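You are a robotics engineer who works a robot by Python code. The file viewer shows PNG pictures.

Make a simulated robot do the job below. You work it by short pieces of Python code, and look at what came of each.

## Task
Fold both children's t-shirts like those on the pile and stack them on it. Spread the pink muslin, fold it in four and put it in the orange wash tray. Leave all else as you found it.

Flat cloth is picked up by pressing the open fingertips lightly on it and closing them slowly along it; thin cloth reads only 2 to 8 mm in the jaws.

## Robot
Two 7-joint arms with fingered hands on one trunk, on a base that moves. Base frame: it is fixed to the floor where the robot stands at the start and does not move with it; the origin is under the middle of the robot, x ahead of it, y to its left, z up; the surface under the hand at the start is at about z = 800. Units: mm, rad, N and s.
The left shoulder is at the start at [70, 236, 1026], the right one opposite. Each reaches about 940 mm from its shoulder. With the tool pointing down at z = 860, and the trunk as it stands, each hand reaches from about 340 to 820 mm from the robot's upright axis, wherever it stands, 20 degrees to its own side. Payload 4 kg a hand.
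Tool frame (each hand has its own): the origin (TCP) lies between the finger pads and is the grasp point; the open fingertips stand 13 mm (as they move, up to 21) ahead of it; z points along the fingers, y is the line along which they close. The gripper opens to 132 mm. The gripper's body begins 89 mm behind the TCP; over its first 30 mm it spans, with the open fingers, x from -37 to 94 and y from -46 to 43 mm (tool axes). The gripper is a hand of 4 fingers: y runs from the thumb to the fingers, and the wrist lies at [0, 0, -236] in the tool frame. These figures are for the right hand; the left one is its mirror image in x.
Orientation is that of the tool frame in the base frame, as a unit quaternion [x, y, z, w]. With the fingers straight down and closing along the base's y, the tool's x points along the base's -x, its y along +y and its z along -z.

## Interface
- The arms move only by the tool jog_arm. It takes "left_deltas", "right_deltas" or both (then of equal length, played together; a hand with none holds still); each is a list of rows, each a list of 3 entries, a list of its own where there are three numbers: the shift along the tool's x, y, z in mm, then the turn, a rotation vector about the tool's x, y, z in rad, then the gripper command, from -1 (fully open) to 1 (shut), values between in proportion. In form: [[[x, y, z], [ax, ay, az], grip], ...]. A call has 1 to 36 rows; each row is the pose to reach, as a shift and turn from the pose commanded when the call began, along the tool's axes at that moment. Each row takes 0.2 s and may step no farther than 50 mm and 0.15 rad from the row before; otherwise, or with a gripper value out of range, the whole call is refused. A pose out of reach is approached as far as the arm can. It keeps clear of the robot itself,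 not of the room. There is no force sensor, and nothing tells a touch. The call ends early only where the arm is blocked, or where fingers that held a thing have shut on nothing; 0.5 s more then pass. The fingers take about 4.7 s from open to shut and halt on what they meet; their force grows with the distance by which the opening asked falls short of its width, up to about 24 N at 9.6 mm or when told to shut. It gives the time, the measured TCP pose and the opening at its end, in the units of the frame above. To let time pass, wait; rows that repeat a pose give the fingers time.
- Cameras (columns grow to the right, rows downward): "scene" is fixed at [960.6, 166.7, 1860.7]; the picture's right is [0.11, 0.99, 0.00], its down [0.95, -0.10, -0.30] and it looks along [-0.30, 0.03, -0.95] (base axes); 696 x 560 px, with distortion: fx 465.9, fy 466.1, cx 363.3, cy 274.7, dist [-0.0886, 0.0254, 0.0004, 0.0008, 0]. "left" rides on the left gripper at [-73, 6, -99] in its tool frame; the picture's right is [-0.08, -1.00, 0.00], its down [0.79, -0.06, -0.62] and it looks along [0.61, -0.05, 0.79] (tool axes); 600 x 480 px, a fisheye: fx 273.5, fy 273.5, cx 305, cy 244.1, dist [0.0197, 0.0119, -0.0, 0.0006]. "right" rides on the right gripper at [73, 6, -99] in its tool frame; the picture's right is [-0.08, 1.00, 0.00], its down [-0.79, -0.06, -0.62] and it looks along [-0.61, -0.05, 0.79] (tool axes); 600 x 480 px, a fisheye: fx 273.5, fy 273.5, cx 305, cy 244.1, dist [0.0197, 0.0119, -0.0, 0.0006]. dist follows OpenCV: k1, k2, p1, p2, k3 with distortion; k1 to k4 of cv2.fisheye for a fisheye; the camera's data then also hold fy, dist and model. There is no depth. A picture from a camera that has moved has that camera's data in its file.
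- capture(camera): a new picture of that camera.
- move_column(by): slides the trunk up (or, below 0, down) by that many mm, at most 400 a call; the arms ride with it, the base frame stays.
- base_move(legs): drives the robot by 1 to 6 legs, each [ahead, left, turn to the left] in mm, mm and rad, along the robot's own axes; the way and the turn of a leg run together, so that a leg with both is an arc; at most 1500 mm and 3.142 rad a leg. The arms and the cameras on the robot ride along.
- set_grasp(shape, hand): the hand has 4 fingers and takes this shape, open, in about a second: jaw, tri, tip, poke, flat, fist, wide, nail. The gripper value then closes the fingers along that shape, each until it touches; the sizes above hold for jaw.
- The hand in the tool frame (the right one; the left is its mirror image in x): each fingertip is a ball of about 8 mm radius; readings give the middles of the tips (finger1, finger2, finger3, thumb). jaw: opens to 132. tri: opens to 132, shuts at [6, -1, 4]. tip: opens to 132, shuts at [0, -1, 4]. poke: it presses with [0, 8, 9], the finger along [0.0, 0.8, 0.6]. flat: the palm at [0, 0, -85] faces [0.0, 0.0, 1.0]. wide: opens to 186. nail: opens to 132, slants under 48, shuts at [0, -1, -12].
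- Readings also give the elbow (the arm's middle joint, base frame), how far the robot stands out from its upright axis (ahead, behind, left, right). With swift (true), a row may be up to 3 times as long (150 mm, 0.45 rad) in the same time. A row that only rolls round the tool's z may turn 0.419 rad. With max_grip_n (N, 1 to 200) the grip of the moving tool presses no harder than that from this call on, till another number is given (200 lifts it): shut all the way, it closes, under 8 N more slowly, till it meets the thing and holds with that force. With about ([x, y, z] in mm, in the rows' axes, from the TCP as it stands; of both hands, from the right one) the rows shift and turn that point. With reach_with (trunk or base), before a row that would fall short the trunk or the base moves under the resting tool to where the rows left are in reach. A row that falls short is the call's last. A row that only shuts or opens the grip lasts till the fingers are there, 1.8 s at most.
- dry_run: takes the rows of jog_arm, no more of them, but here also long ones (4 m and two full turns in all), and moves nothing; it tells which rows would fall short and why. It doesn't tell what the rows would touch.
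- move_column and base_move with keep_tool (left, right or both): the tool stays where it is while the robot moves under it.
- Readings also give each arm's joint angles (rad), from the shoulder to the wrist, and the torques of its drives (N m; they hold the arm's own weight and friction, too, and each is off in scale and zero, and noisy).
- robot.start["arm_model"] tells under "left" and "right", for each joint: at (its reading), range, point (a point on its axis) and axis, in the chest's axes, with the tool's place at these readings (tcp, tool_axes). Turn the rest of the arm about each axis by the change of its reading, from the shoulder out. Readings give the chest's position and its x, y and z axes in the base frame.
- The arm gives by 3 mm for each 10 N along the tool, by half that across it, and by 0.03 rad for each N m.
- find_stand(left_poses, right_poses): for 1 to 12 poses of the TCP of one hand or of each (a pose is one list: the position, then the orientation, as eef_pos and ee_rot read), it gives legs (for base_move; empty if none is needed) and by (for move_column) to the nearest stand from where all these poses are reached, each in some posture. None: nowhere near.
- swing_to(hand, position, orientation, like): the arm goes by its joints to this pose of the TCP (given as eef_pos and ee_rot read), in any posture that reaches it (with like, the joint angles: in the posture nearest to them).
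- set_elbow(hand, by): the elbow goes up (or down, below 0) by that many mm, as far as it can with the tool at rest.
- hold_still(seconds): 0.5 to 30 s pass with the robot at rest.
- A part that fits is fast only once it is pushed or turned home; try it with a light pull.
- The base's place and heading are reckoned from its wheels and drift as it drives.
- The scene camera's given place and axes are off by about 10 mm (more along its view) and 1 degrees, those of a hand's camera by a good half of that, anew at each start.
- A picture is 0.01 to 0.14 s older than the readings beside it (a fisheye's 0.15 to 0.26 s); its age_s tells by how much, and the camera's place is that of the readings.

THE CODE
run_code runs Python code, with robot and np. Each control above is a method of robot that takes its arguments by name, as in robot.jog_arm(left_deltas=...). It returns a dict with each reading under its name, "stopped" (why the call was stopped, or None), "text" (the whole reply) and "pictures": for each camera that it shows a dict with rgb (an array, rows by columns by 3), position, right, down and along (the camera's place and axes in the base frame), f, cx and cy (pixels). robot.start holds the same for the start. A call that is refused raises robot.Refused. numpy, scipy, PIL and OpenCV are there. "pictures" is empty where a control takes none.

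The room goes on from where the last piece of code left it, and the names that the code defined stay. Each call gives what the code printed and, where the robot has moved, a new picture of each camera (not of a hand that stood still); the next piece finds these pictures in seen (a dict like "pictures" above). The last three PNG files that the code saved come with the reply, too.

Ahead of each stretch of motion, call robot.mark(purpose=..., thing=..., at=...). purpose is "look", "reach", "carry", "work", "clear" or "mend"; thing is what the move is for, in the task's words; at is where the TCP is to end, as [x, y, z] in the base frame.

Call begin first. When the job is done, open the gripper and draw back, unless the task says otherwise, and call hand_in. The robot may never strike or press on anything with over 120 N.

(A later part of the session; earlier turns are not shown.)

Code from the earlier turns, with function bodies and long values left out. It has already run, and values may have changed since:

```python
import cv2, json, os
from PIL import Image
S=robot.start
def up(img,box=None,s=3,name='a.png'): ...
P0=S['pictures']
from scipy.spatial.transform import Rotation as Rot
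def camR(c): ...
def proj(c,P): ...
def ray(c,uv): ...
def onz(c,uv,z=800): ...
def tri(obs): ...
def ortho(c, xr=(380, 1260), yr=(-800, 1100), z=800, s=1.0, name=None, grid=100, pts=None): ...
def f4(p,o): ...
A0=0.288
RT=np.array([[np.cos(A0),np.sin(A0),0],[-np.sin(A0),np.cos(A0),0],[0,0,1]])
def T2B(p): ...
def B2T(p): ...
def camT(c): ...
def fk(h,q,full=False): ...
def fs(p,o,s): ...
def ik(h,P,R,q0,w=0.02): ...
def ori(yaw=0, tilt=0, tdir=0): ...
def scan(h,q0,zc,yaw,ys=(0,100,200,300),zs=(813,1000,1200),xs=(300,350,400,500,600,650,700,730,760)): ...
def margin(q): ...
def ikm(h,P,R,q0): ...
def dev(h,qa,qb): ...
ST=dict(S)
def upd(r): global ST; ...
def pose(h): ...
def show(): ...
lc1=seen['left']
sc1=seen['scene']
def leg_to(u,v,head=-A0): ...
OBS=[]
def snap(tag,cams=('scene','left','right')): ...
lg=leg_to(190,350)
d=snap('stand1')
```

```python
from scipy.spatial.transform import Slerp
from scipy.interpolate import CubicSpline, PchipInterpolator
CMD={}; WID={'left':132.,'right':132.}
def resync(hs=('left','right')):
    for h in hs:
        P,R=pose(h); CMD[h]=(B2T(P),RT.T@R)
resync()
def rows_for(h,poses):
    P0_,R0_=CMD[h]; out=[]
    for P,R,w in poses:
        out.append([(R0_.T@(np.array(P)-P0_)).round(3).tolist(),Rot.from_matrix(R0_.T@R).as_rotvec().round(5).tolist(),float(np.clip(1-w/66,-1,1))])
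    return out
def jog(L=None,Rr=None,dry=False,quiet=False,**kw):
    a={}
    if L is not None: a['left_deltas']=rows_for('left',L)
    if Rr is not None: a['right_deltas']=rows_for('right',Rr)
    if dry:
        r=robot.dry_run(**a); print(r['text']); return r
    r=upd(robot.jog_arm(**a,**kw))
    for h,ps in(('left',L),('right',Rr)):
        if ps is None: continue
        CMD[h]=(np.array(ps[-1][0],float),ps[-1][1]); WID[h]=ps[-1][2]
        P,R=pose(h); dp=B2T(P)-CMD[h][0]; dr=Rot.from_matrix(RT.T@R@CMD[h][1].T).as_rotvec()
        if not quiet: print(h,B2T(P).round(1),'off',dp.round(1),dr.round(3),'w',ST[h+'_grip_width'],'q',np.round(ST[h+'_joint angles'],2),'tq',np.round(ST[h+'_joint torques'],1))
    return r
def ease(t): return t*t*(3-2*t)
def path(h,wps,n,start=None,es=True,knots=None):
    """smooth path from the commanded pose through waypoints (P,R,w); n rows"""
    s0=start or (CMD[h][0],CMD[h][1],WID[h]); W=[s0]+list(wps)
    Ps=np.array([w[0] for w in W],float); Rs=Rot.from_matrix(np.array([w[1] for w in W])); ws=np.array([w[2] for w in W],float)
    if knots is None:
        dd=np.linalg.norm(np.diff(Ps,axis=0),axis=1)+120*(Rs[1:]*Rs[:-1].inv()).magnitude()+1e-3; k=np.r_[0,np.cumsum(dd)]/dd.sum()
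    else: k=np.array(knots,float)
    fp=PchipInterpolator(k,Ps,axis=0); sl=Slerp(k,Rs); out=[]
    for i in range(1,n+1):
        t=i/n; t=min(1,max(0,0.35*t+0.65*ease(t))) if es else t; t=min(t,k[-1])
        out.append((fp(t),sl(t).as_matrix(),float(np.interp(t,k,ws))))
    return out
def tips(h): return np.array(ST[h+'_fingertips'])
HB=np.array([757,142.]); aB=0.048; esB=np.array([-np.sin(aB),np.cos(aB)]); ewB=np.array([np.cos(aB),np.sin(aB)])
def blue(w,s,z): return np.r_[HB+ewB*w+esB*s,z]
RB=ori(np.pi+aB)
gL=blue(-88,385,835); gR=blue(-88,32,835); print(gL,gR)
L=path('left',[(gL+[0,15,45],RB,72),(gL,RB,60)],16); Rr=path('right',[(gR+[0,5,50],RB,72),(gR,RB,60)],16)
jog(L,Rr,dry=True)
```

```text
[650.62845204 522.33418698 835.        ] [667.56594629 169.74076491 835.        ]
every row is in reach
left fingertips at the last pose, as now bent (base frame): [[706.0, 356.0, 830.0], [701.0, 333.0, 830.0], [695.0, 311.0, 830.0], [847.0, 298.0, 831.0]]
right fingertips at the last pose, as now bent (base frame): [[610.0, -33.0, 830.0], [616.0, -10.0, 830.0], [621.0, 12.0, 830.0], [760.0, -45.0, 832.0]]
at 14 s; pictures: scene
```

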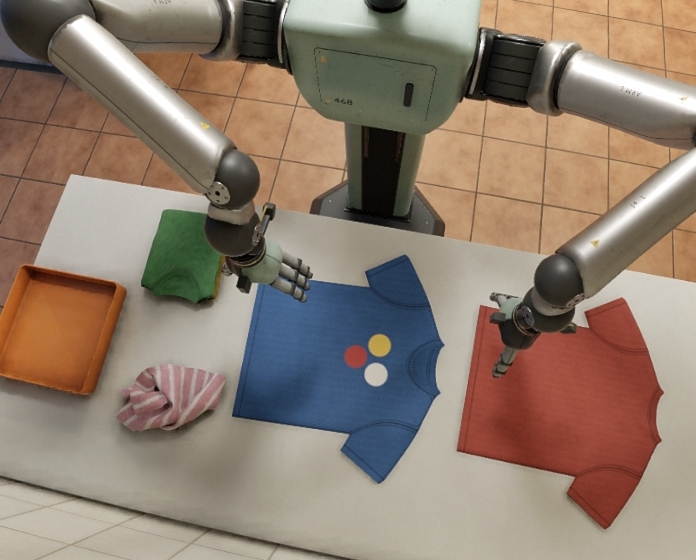

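```python
L=path('left',[(gL+[0,15,45],RB,72),(gL,RB,60)],18); Rr=path('right',[(gR+[0,5,50],RB,72),(gR,RB,60)],18)
robot.mark(purpose='reach',thing='blue t-shirt',at=T2B(gR+[0,0,-20]).tolist())
r=jog(L,Rr); print(tips('left'),tips('right')); d=snap('pre1')
```

```text
left [650.9 522.4 835.7] off [0.3 0.1 0.7] [ 0.    -0.003  0.002] w 59.4 q [ 1.86  0.59 -2.22  2.03 -1.03  0.   -0.16] tq [17.4 -1.5  8.6 -1.5 -0.   0.1 -0.1]
right [667.5 168.6 835.2] off [-0.1 -1.1  0.2] [0.    0.    0.002] w 60.1 q [ 1.86  0.56 -2.23  1.97 -1.02  0.03 -0.27] tq [18.7 -1.   7.  -0.3 -0.   0.1  0. ]
[[-22.8  37.3   4.8]
 [ -0.9  38.6   4.4]
 [ 23.   37.7   4.6]
 [  0.2 -40.3   3.5]] [[ 22.7  38.    5. ]
 [  0.   38.3   5.6]
 [-23.4  38.1   5.2]
 [  0.  -40.2   4. ]]
at 19 s; pictures: scene, right, left
```

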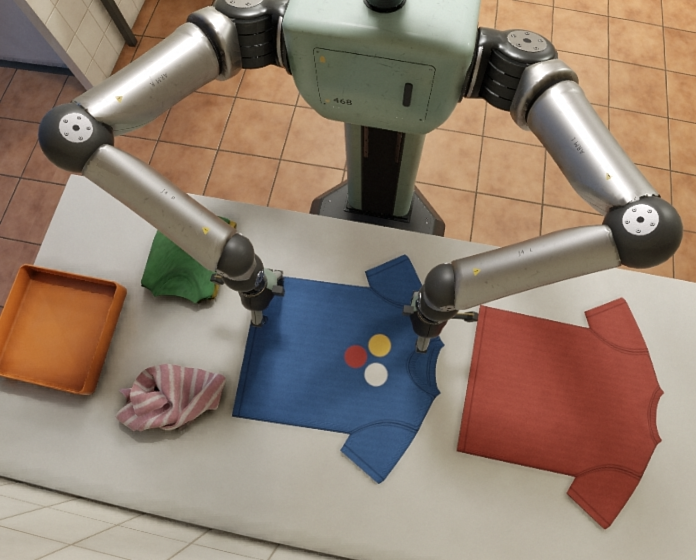

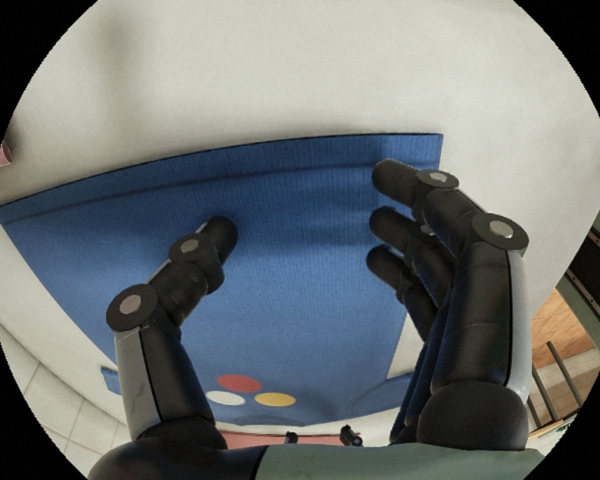

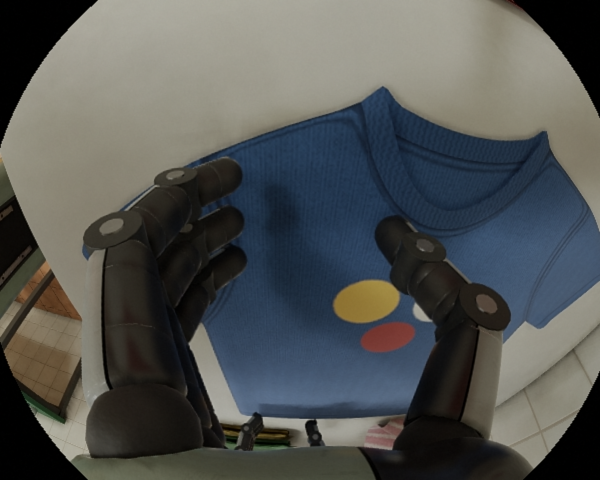

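```python
def dots(c):
    im=c['rgb'].astype(float); hsv=cv2.cvtColor(c['rgb'],cv2.COLOR_RGB2HSV); out={}
    m=((hsv[...,0]>15)&(hsv[...,0]<32)&(hsv[...,1]>110)&(hsv[...,2]>90)).astype('u1')
    n,lab,st,cen=cv2.connectedComponentsWithStats(m); return [(cen[i].round(1),st[i,4]) for i in range(1,n) if st[i,4]>100]
s1=OBS[2][2]; 
for nm,c in[('l1',s1['left']),('l2',d['left']),('r1',s1['right']),('r2',d['right']),('sc',d['scene'])]: print(nm,dots(c))
print('neck L',tri([(camT(s1['left']),(315.5,220)),(camT(d['left']),(384,86))]))
print('neck2 L',tri([(camT(s1['left']),(411,223)),(camT(d['left']),(545,131))]))
print('hem R',tri([(camT(s1['right']),(232,70)),(camT(d['right']),(443,134))]))
print('hem2 R',tri([(camT(s1['right']),(282,278)),(camT(d['right']),(-1,207))]))
ortho(camT(d['left']),xr=(450,950),yr=(300,700),z=803,s=2,name='a.png',grid=50)
ortho(camT(d['right']),xr=(450,950),yr=(50,450),z=803,s=2,name='b.png',grid=50)
```

```text
l1 [(array([ 42.7, 222.9]), np.int32(472)), (array([323.6, 308. ]), np.int32(527)), (array([ 64.3, 371.8]), np.int32(767))]
l2 [(array([365.8, 301. ]), np.int32(2044)), (array([ 40.4, 369.8]), np.int32(1873))]
r1 [(array([150.2,  64. ]), np.int32(1125)), (array([472.8, 149.6]), np.int32(610))]
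r2 [(array([555.9, 321.4]), np.int32(708)), (array([274.8, 399. ]), np.int32(312))]
sc [(array([379.1, 344.8]), np.int32(349))]
neck L (array([680.43783307, 589.91683681, 801.19303464]), [0.3, 0.3])
neck2 L (array([787.55449171, 596.20834812, 801.46510406]), [0.1, 0.1])
hem R (array([594.3957282 , 129.93422679, 799.3640601 ]), [0.2, 0.2])
hem2 R (array([931.85014017, 150.65014271, 803.6777516 ]), [0.2, 0.2])
at 19 s; pictures: a.png, b.png
```

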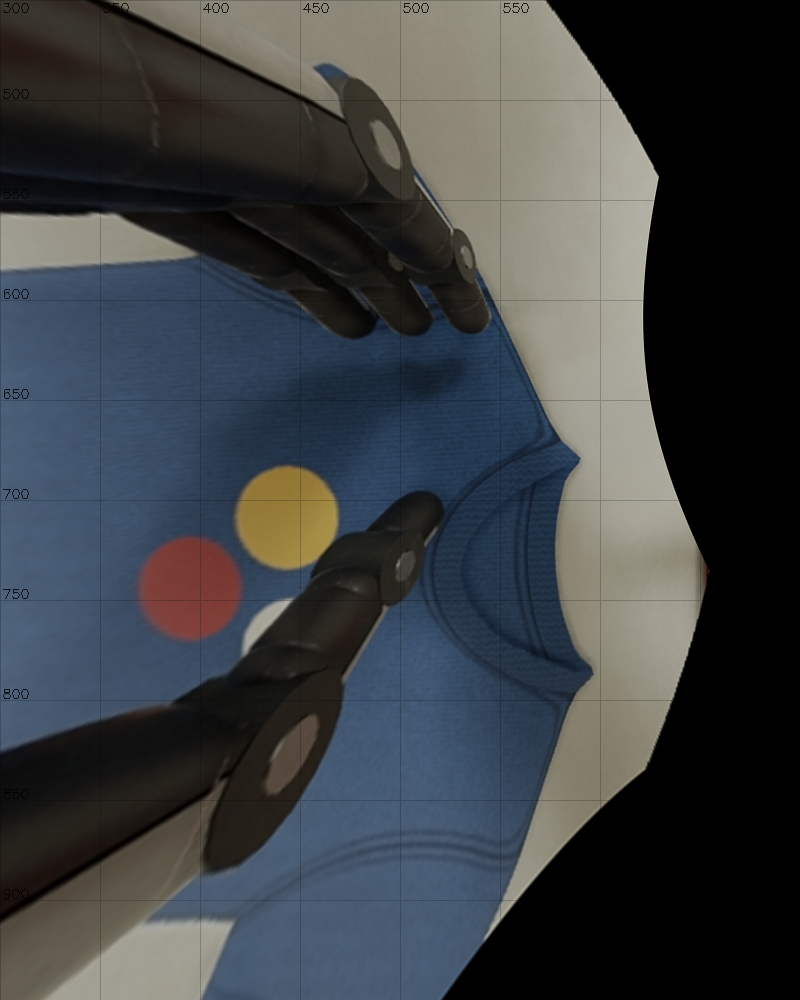

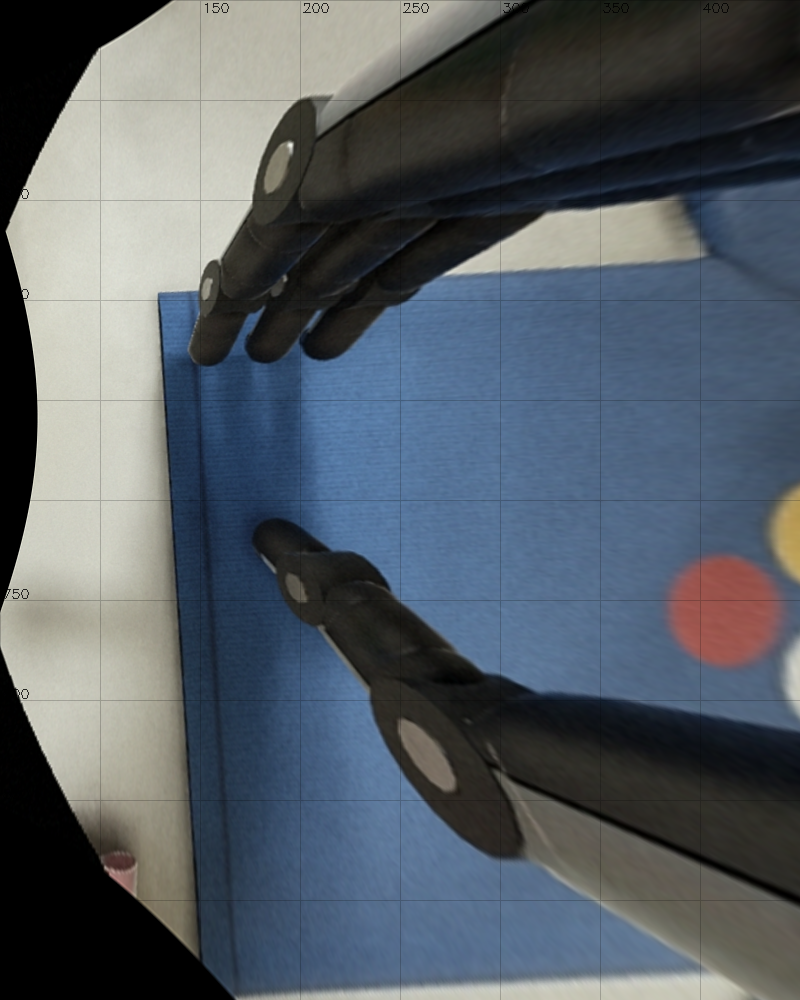

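```python
def drawtips(c,st,h,box,s=4):
    P=np.array(st[h+'_eef_pos']);R=Rot.from_quat(st[h+'_ee_rot']).as_matrix(); T=np.array(st[h+'_fingertips'])@R.T+P
    im=cv2.resize(c['rgb'][box[1]:box[3],box[0]:box[2]],None,fx=s,fy=s,interpolation=cv2.INTER_CUBIC)
    im=(255*(im/255.)**0.6).astype('u1')
    for t in T:
        a=t-c['position']; a/=np.linalg.norm(a); e1=np.cross(a,[1,0,0]);e1/=np.linalg.norm(e1);e2=np.cross(a,e1)
        for ang in np.linspace(0,6.28,24):
            uv=proj(c,t+8*(np.cos(ang)*e1+np.sin(ang)*e2))[0]; cv2.circle(im,(int((uv[0]-box[0]+.5)*s),int((uv[1]-box[1]+.5)*s)),1,(255,255,0),-1)
    return im
Image.fromarray(np.vstack([drawtips(d['left'],ST,'left',(170,140,450,300)),drawtips(d['right'],ST,'right',(170,140,450,300))])).save('a.png')
R1=ori(np.pi+aB,0.012,np.pi)  # thumb a hair lower
print(R1[:,1],R1[:,2])
gL=blue(-88,385,816); gR=blue(-88,32,816)
r=jog(path('left',[(gL,R1,60)],4),path('right',[(gR,R1,60)],4)); print(tips('left'),tips('right'))
```

```text
[-0.9987763  -0.04798157  0.01198589] [-1.19997120e-02  1.46954089e-18 -9.99928001e-01]
left [651.2 522.3 816.2] off [ 0.5 -0.1  0.2] [-0.    -0.002 -0.001] w 59.4 q [ 1.78  0.6  -2.18  1.99 -1.05 -0.03 -0.2 ] tq [16.9 -1.4  8.9 -1.2 -0.1  0.3 -0.2]
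right [668.  168.7 820.2] off [ 0.4 -1.1  4.2] [-0.002 -0.008  0.002] w 60.1 q [ 1.78  0.57 -2.18  1.94 -1.05  0.   -0.3 ] tq [15.  -1.2  4.8  0.5  0.1  0.4 -0. ]
[[-22.8  37.3   4.8]
 [ -0.9  38.6   4.4]
 [ 23.   37.7   4.6]
 [  0.2 -40.3   3.5]] [[ 22.7  38.    5. ]
 [  0.   38.3   5.6]
 [-23.4  38.1   5.2]
 [  0.  -40.2   4. ]]
at 20 s; pictures: scene, right, left, a.png
```

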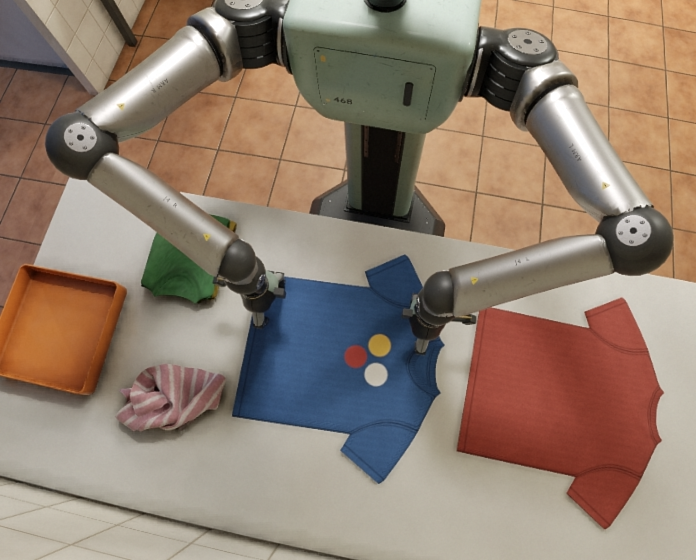

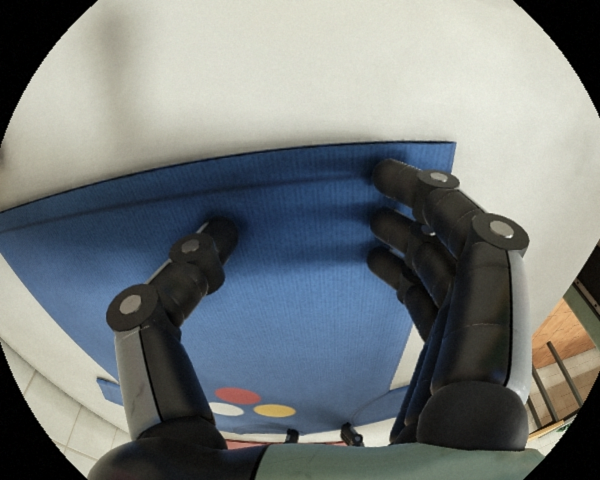

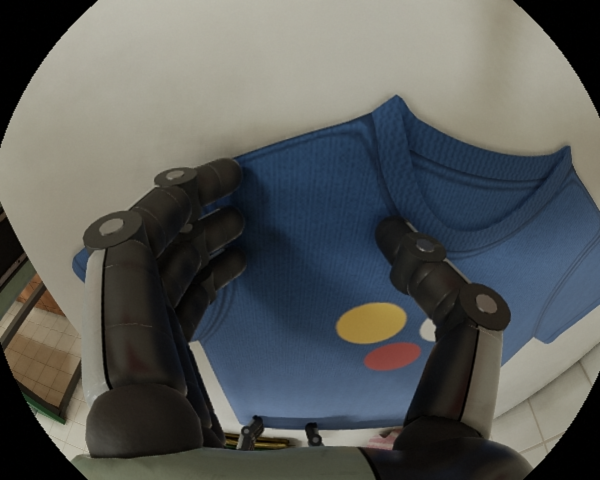

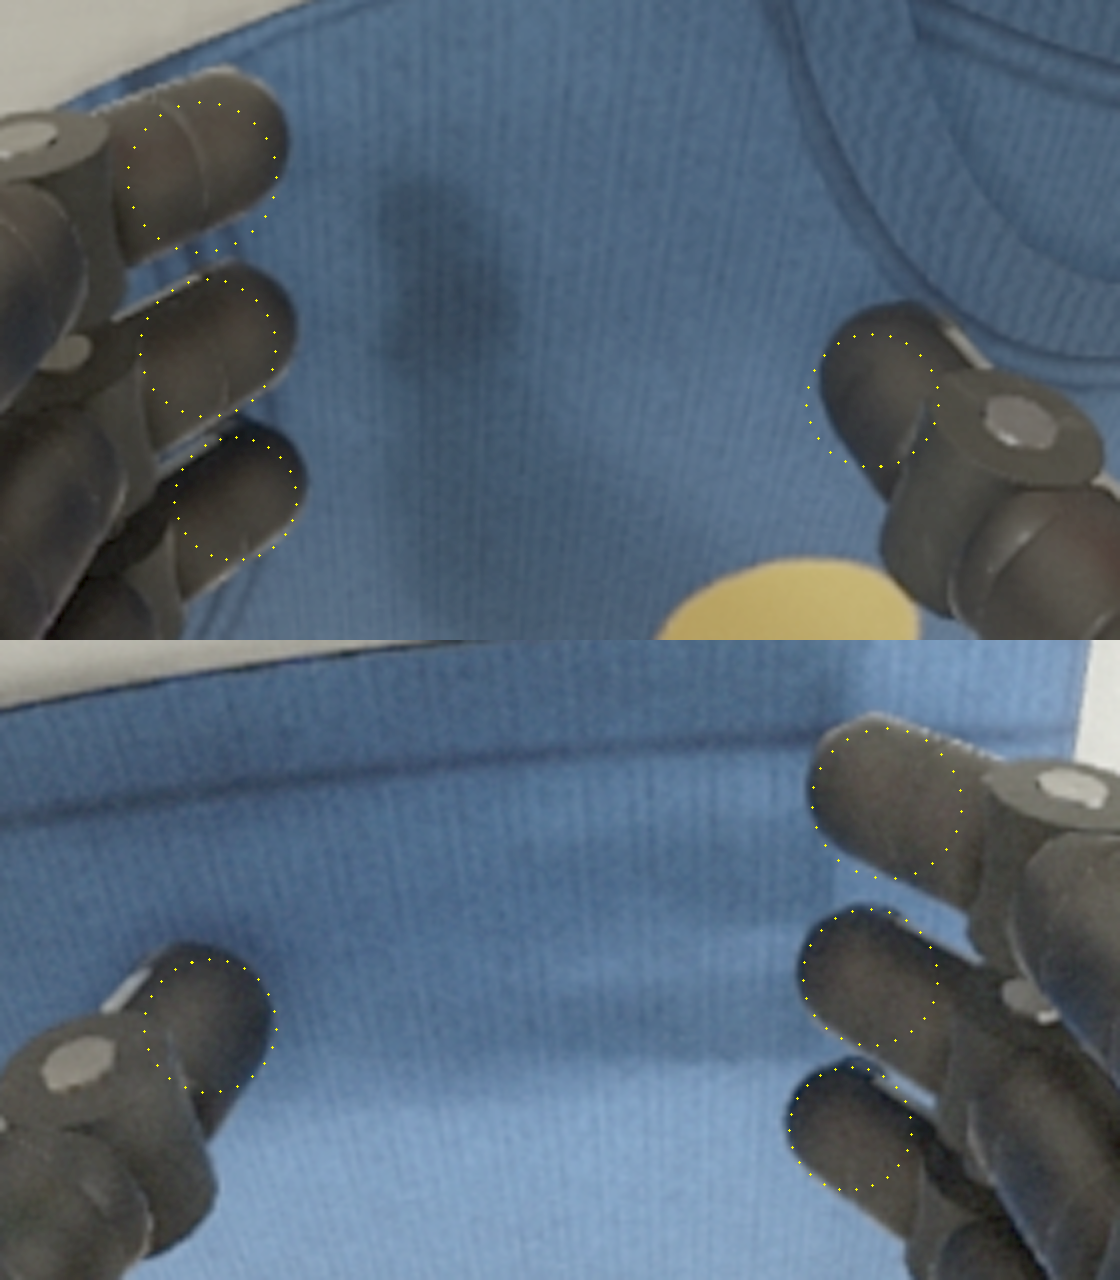

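```python
gL=blue(-88,385,812); gR=blue(-88,32,817.5)
r=jog(path('left',[(gL,R1,60)],2),path('right',[(gR,R1,60)],2)); print(tips('left'),tips('right'))
```

```text
left [651.4 522.1 813. ] off [ 0.8 -0.2  1. ] [-0.    -0.002 -0.001] w 59.4 q [ 1.77  0.6  -2.18  1.98 -1.05 -0.03 -0.2 ] tq [15.8 -0.4  7.9 -1.3  0.2 -0.  -0.1]
right [668.1 168.6 820.4] off [ 0.6 -1.1  2.9] [-0.003 -0.005  0.002] w 59.7 q [ 1.79  0.57 -2.18  1.94 -1.05  0.   -0.3 ] tq [16.8 -1.4  6.3 -0.1 -0.2  0.2 -0. ]
[[-22.8  37.3   4.8]
 [ -0.9  38.6   4.4]
 [ 23.   37.7   4.6]
 [  0.2 -40.3   3.5]] [[ 22.7  38.    5. ]
 [  0.   38.3   5.6]
 [-23.4  38.1   5.2]
 [  0.  -40.2   4. ]]
at 21 s; pictures: scene, left
```

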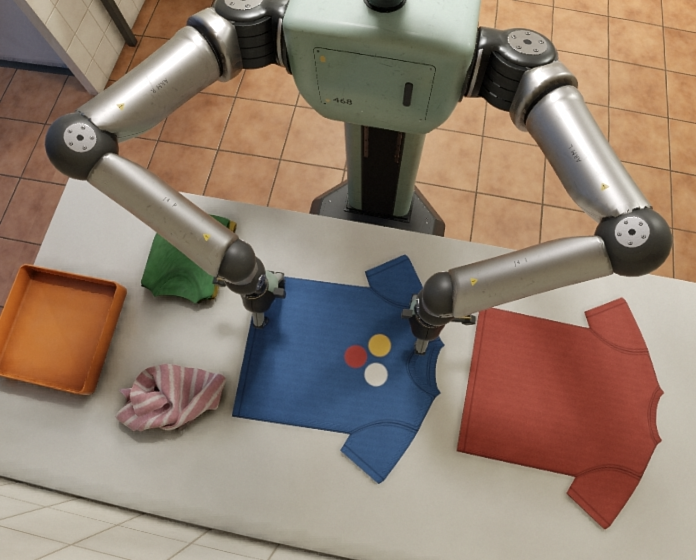

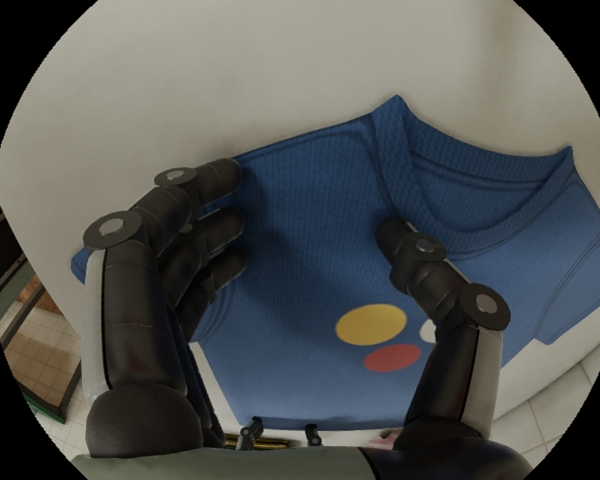

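```python
ZL,ZR=813.2,820.5
def closing(h,z,shift,w0=None,w1=0,step=4,hold=2):
    P,R=CMD[h]; w0=WID[h] if w0 is None else w0; n=int(round((w0-w1)/step)); out=[]
    for i in range(1,n+1):
        t=i/n; p=P+np.array([shift[0],shift[1],0])*min(1,t*1.05); p[2]=z; out.append((p,R,w0+(w1-w0)*t))
    return out+[out[-1]]*hold
robot.mark(purpose='reach',thing='blue t-shirt',at=T2B(blue(-61,32,818)).tolist())
r=jog(closing('left',ZL-2,ewB*27),closing('right',ZR-2.2,ewB*27)); print(tips('left'),tips('right'))
```

```text
left [677.6 522.8 813. ] off [ 0.  -0.8  1.8] [-0.002 -0.001 -0.001] w 6.3 q [ 1.76  0.57 -2.18  1.89 -1.05  0.01 -0.26] tq [16.7 -1.4  8.1 -2.2 -0.2 -0.1 -0.1]
right [693.6 171.  821.5] off [-0.9 -0.1  3.2] [-0.002 -0.001  0.002] w 0.0 q [ 1.78  0.54 -2.17  1.84 -1.05  0.05 -0.35] tq [17.8 -0.9  6.1 -0.9 -0.1 -0.1  0. ]
[[-22.9   5.8   2.9]
 [  0.5  15.1   4.9]
 [ 23.2   5.7   3.5]
 [  0.   -5.1   0.6]] [[ 23.   -2.    0.7]
 [ -0.3  12.8   6.1]
 [-23.1   1.5   1.8]
 [  0.2   1.9  -2.5]]
at 25 s; pictures: scene, right, left
```

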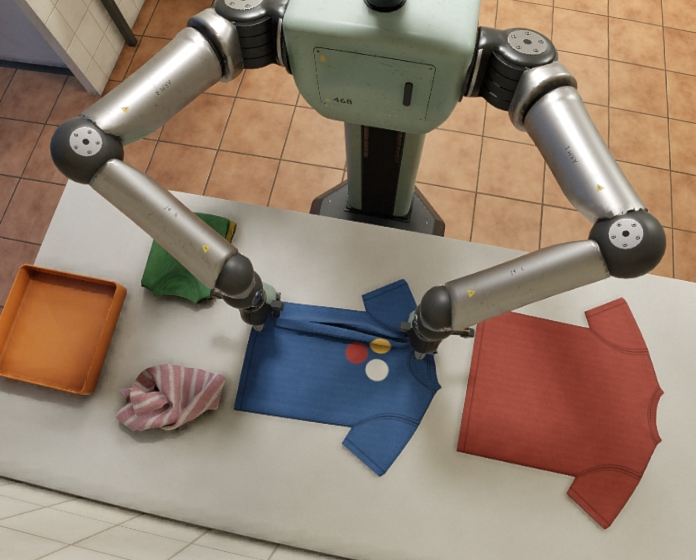

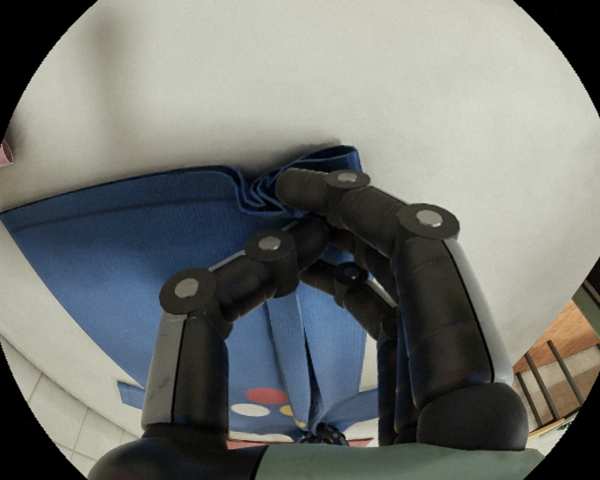

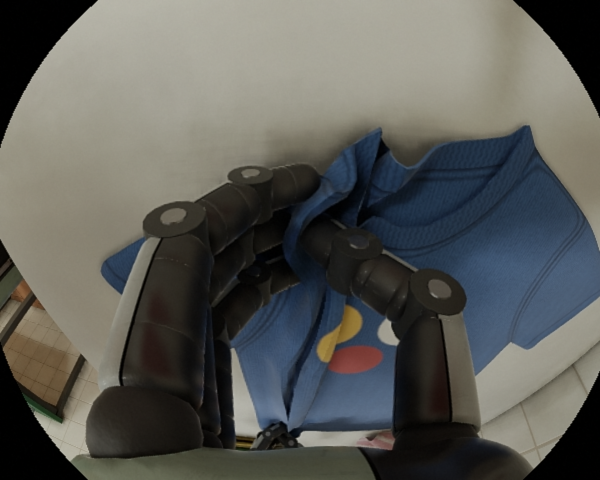

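```python
def br(im,g=0.65): return (255*(im/255.)**g).astype('u1')
def zoom(c,box,s=4,name='a.png',g=0.65): up(br(c['rgb'],g),box,s,name)
zoom(seen['right'],(190,120,420,340),5,'a.png'); zoom(seen['left'],(190,110,440,360),4,'b.png')
ortho(camT(seen['scene']),xr=(450,1050),yr=(50,700),s=2,name='c.png',z=803)
```

```text
at 25 s; pictures: a.png, b.png, c.png
```

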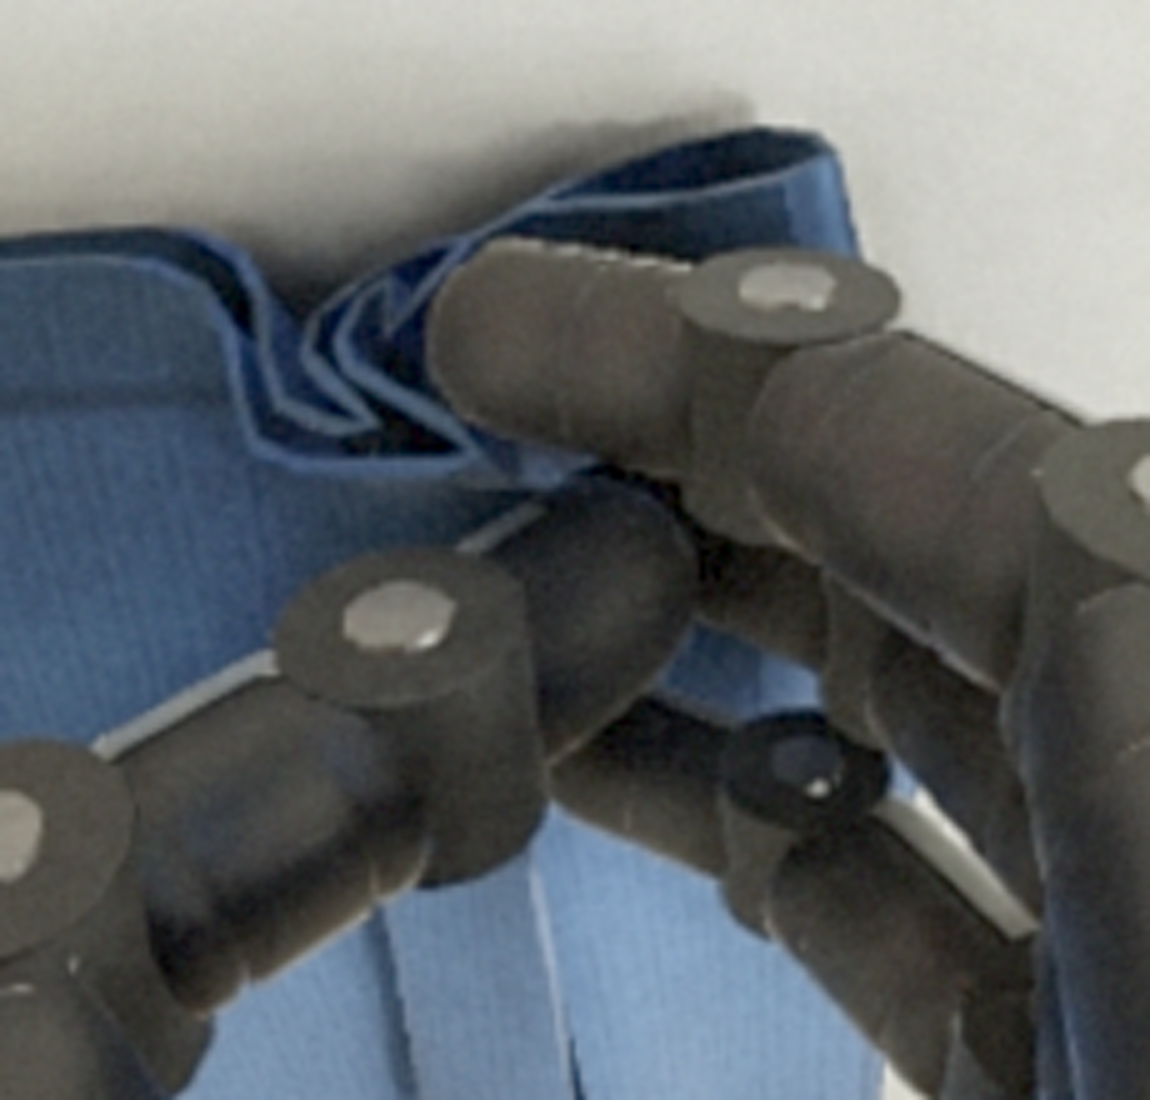

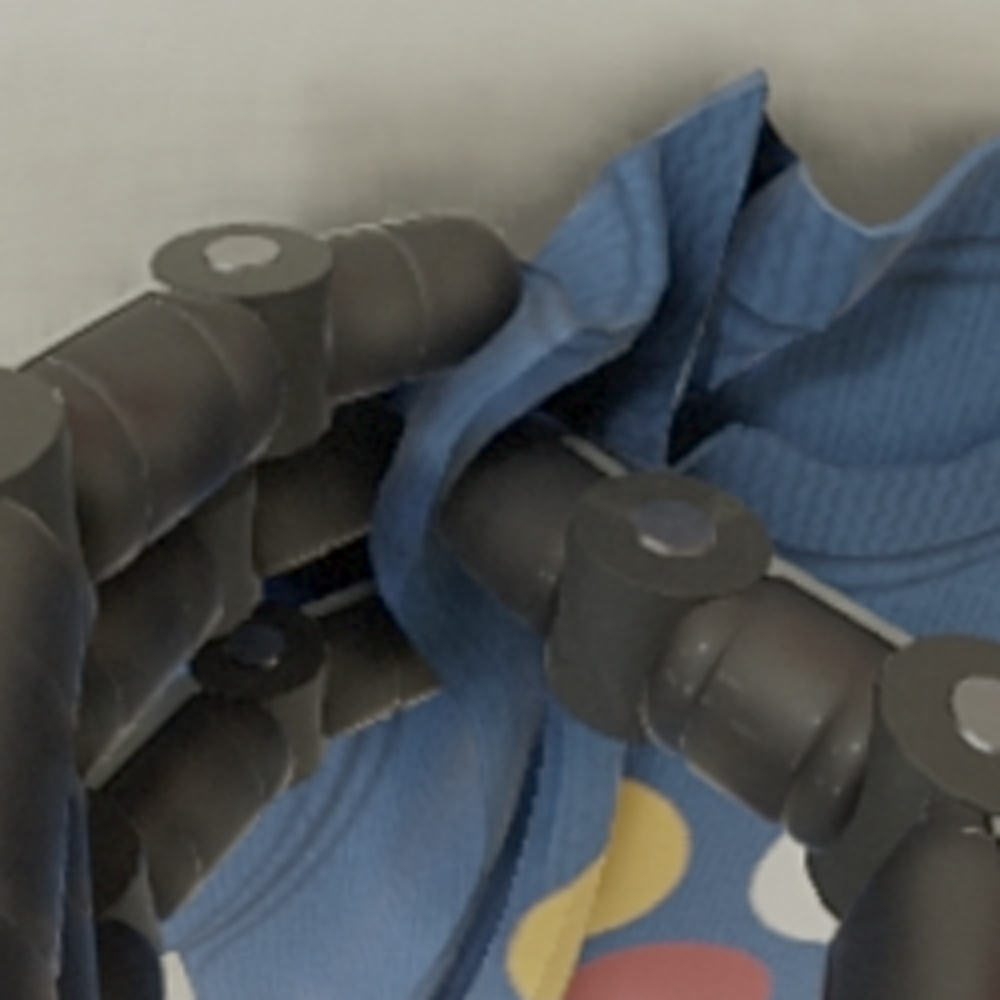

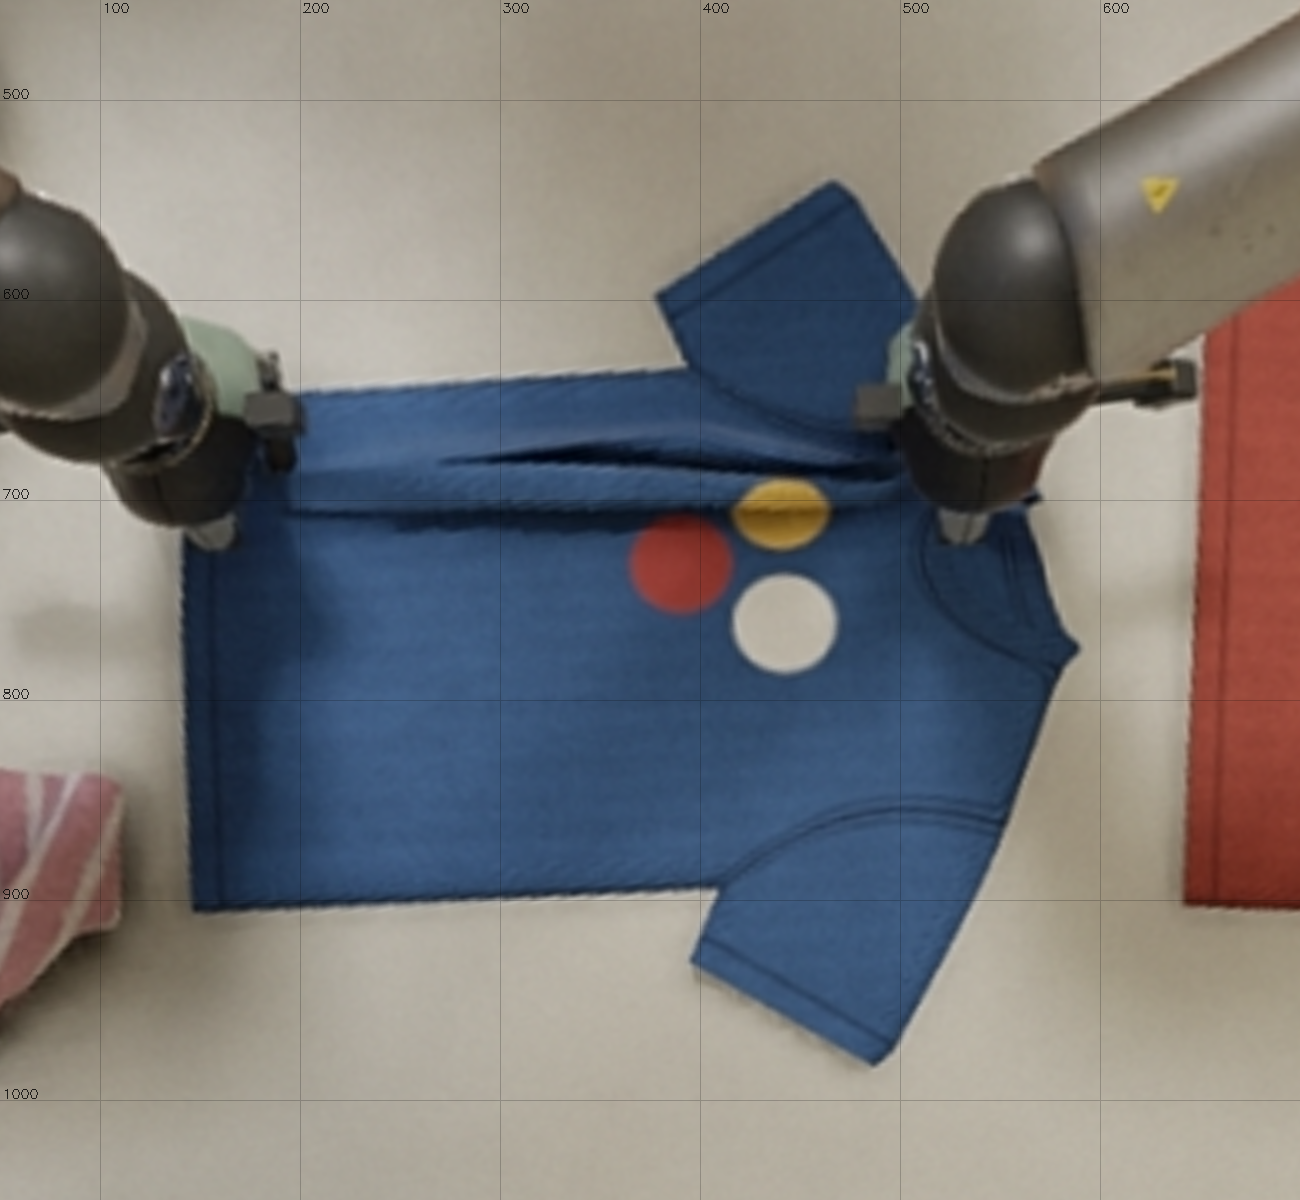

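```python
robot.mark(purpose='work',thing='blue t-shirt',at=T2B(blue(-50,32,855)).tolist())
r=jog(path('left',[(blue(-50,385,ZL+35),R1,0)],6),path('right',[(blue(-50,32,ZR+35),R1,0)],6)); print(tips('left'),tips('right'))
```

```text
left [688.8 524.1 848.6] off [ 0.2 -0.   0.4] [-0.    -0.002 -0.001] w 5.0 q [ 1.83  0.58 -2.14  1.9  -1.1   0.08 -0.26] tq [17.8 -1.7  8.6 -2.4 -0.5  0.1 -0. ]
right [705.8 170.9 855.9] off [ 0.3 -0.6  0.4] [-0.002 -0.001  0.002] w 0.0 q [ 1.84  0.54 -2.14  1.84 -1.1   0.12 -0.36] tq [19.3 -1.   6.8 -1.3 -0.3 -0.   0. ]
[[-22.3   4.8   3.4]
 [  0.1  15.5   6.2]
 [ 23.9   4.4   2.9]
 [  0.   -5.1   0.6]] [[ 24.   -5.7   0.4]
 [  0.   13.3   6.7]
 [-22.1  -2.1   2.1]
 [  0.3   3.4  -0.6]]
at 26 s; pictures: scene, right, left
```

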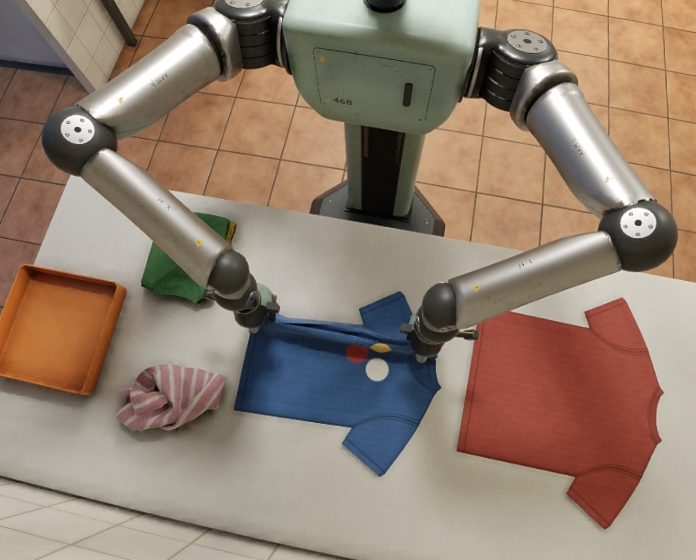

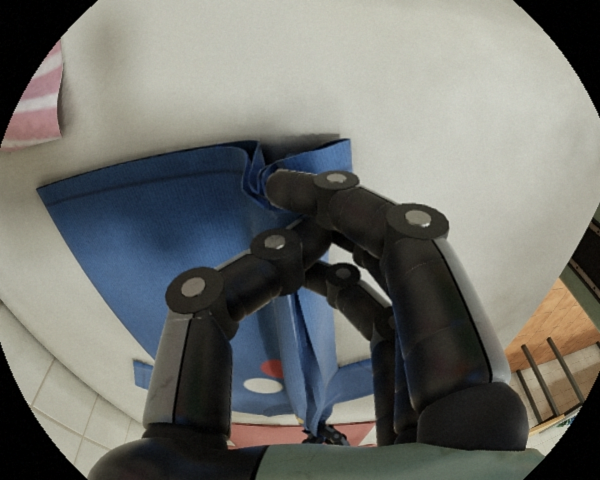

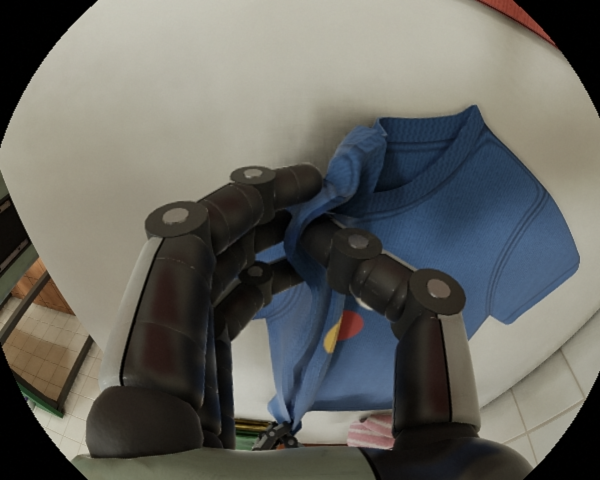

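```python
robot.mark(purpose='work',thing='blue t-shirt',at=T2B(blue(55,32,ZR+140)).tolist())
r=jog(path('left',[(blue(55,385,ZL+140),R1,0)],10),path('right',[(blue(55,32,ZR+140),R1,0)],10)); print(tips('left'),tips('right'))
```

```text
left [793.8 529.4 953.6] off [0.4 0.2 0.4] [ 0.001 -0.    -0.001] w 4.6 q [ 1.98  0.45 -2.12  1.51 -1.23  0.39 -0.5 ] tq [20.  -0.5  8.6 -4.  -0.4 -0.1 -0. ]
right [810.2 176.  961.9] off [-0.2 -0.6  1.4] [-0.    -0.002  0.002] w 0.0 q [ 1.98  0.38 -2.13  1.43 -1.23  0.44 -0.6 ] tq [21.9 -0.9  6.5 -3.7 -0.3 -0.   0. ]
[[-22.3   4.8   3.4]
 [  0.1  15.5   6.2]
 [ 23.9   4.4   2.9]
 [  0.   -3.1   0.2]] [[ 24.   -5.7   0.4]
 [  0.   13.3   6.7]
 [-22.1  -2.1   2.1]
 [  0.3   3.4  -0.6]]
at 29 s; pictures: scene, right, left
```

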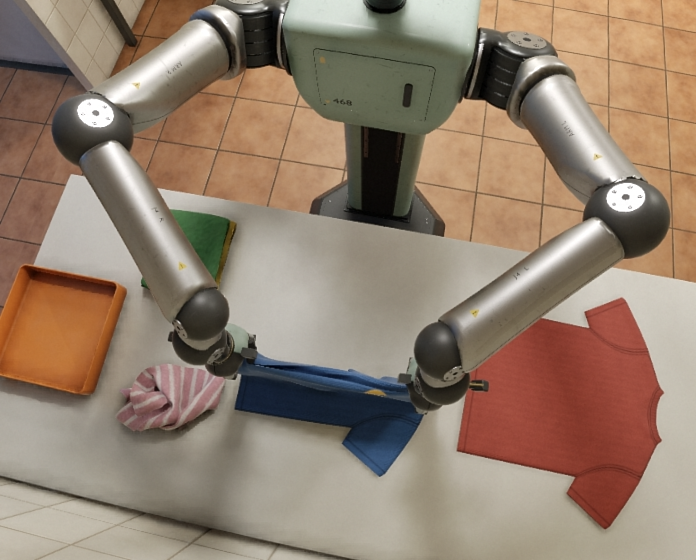

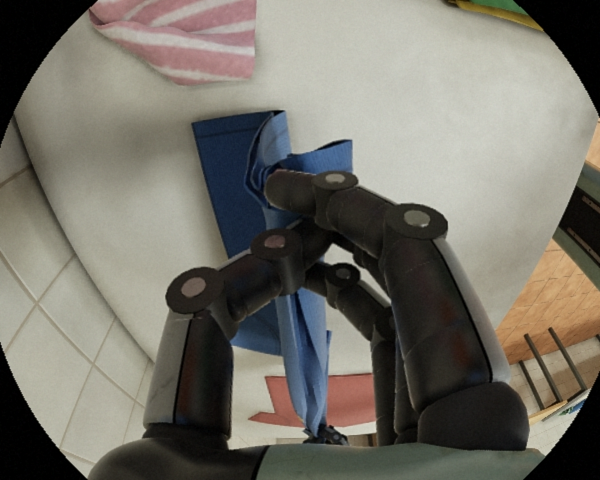

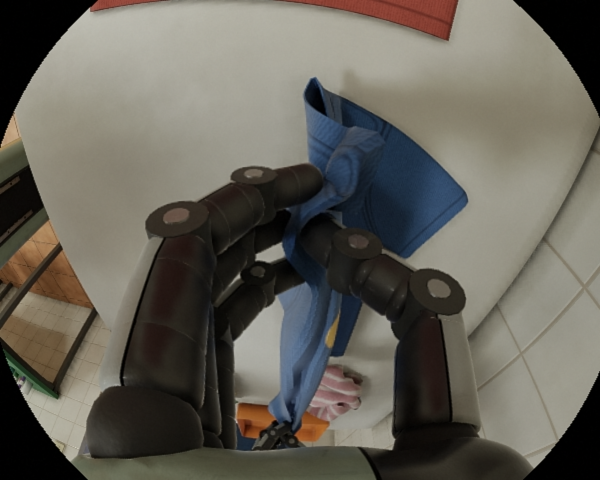

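```python
def tool_on_x(c,h,uv,x):
    P,R=pose(h); o=R.T@(np.array(c['position'])-P); r=ray(c,uv)@R; return (o+r*((x-o[0])/r[:,0])[:,None]).round(1)
for x in(25,32,40): print(x,tool_on_x(seen['right'],'right',[(352,141),(320,148),(292,153),(283,112),(194,123)],x))
zoom(seen['right'],(180,90,400,440),3,'a.png'); zoom(seen['left'],(230,60,480,440),3,'b.png')
zoom(seen['scene'],(200,320,470,490),4,'c.png')
```

```text
25 [[  25.    28.8   55.2]
 [  25.     9.8   44.8]
 [  25.    -5.1   39.7]
 [  25.   -19.3  165.2]
 [  25.  -113.9  176.1]]
32 [[ 32.   25.3  32.2]
 [ 32.    9.2  23.4]
 [ 32.   -3.5  19. ]
 [ 32.  -15.6 125.8]
 [ 32.  -96.  135.1]]
40 [[ 40.   21.3   6. ]
 [ 40.    8.4  -1.1]
 [ 40.   -1.7  -4.6]
 [ 40.  -11.4  80.8]
 [ 40.  -75.7  88.2]]
at 29 s; pictures: a.png, b.png, c.png
```

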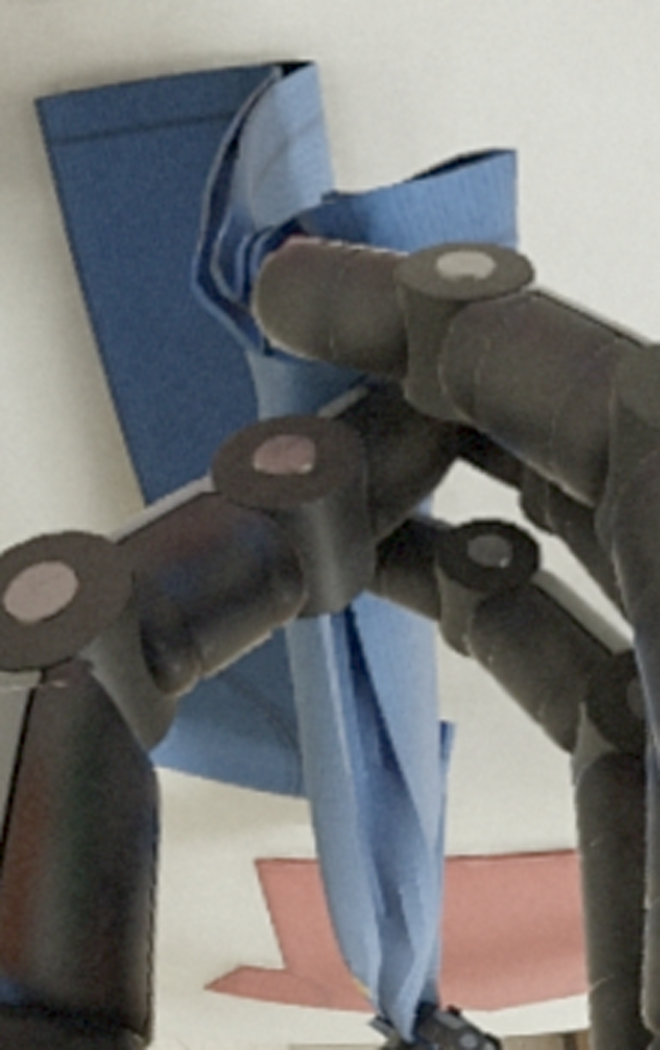

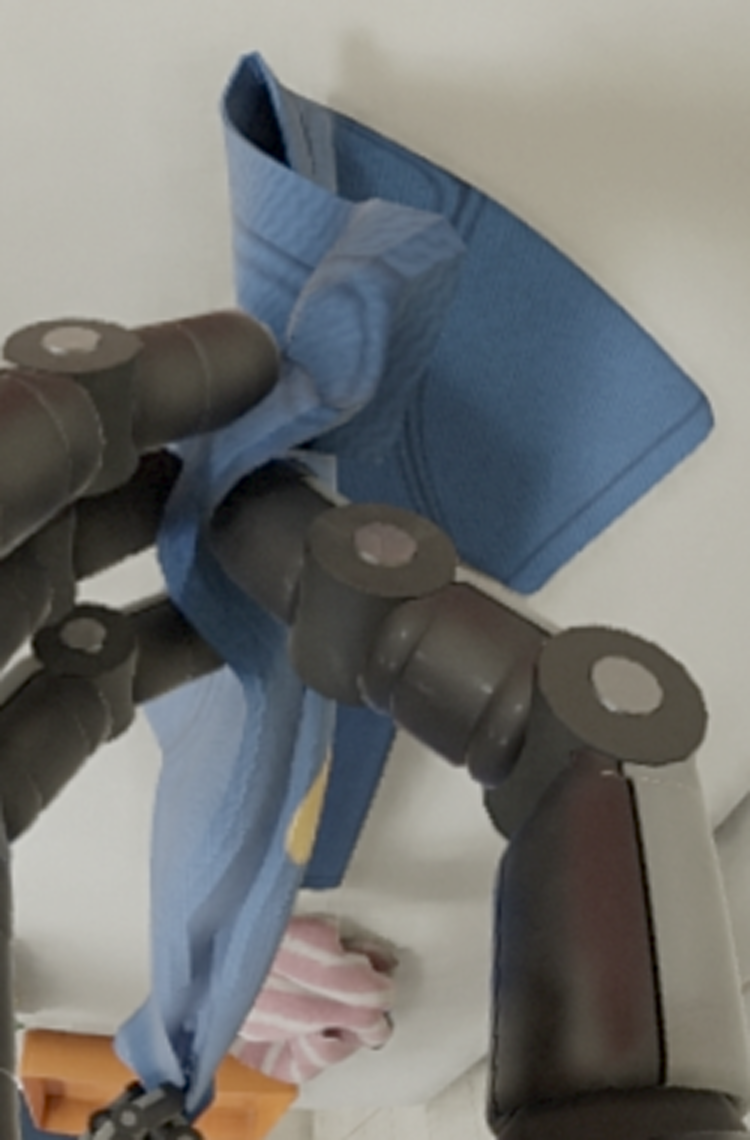

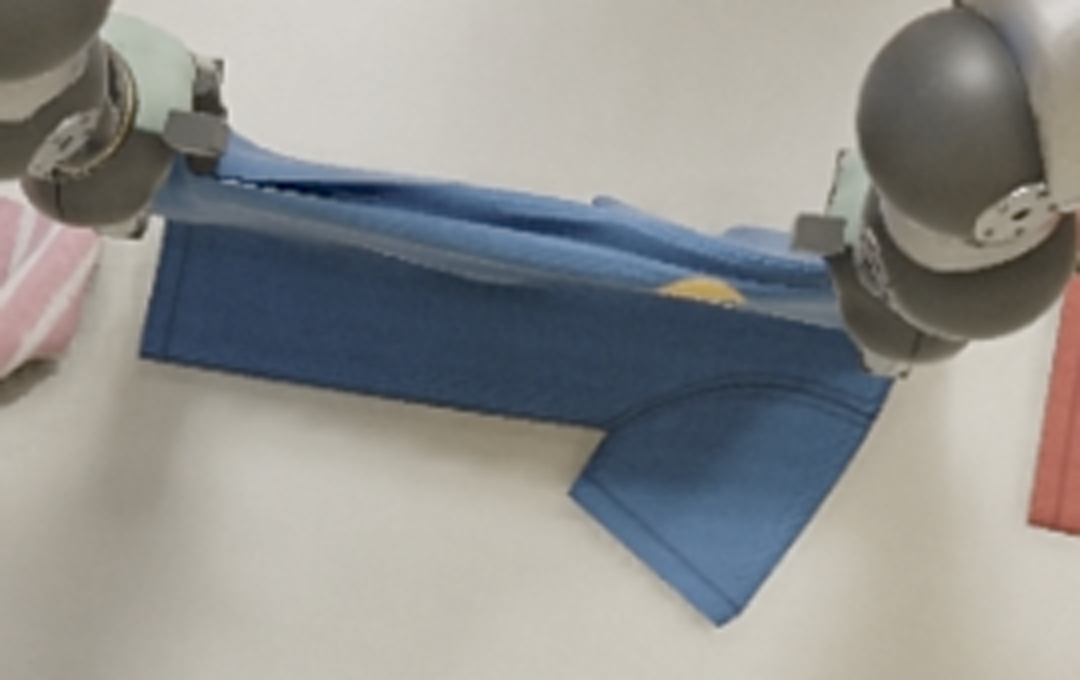

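```python
def RBt(t): return ori(np.pi+aB,t,aB)   # t>0: fingertips swing away from the robot
def wp(h,s,Z): return [(blue(10,s,Z+108),RBt(0.2),0),(blue(-30,s,Z+68),RBt(0.45),0),(blue(-52,s,Z+40),RBt(0.6),0),(blue(-72,s,Z+25),RBt(0.62),0),(blue(-92,s,Z+18),RBt(0.62),0)]
L=path('left',wp('left',385,ZL),20);Rr=path('right',wp('right',32,ZR),20)
r=robot.dry_run(left_deltas=rows_for('left',L),right_deltas=rows_for('right',Rr)); print(r['text'][:200])
if 'every row is in reach' in r['text']:
    robot.mark(purpose='work',thing='blue t-shirt',at=T2B(Rr[-1][0]).tolist())
    r=jog(L,Rr); print(tips('left'),tips('right'))
```

```text
every row is in reach
left fingertips at the last pose, as now bent (base frame): [[772.0, 340.0, 826.0], [760.0, 319.0, 818.0], [762.0, 295.0, 827.0], [772.0, 316.0, 834.0]]
right fingertips at the l
left [647.7 522.2 831.5] off [1.  0.  0.3] [ 0.001  0.001 -0.005] w 4.0 q [ 1.64  0.58 -2.21  2.36 -1.23 -0.98  0.23] tq [14.6  0.4  6.8  0.6 -0.5 -0.4 -0.1]
right [663.3 168.  839.2] off [-0.3 -1.5  0.7] [0.001 0.001 0.004] w 0.0 q [ 1.66  0.7  -2.18  2.35 -1.04 -0.95 -0.1 ] tq [15.3 -0.1  6.   1.4 -0.2 -0.5 -0. ]
[[-22.8   2.2   2.1]
 [ -0.7  13.7   5.9]
 [ 23.2   2.6   3.2]
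 [  0.   -3.1   0.2]] [[ 24.   -5.7   0.4]
 [  0.   13.3   6.7]
 [-23.4  -3.    1.3]
 [  0.3   3.4  -0.6]]
at 34 s; pictures: scene, right, left
```

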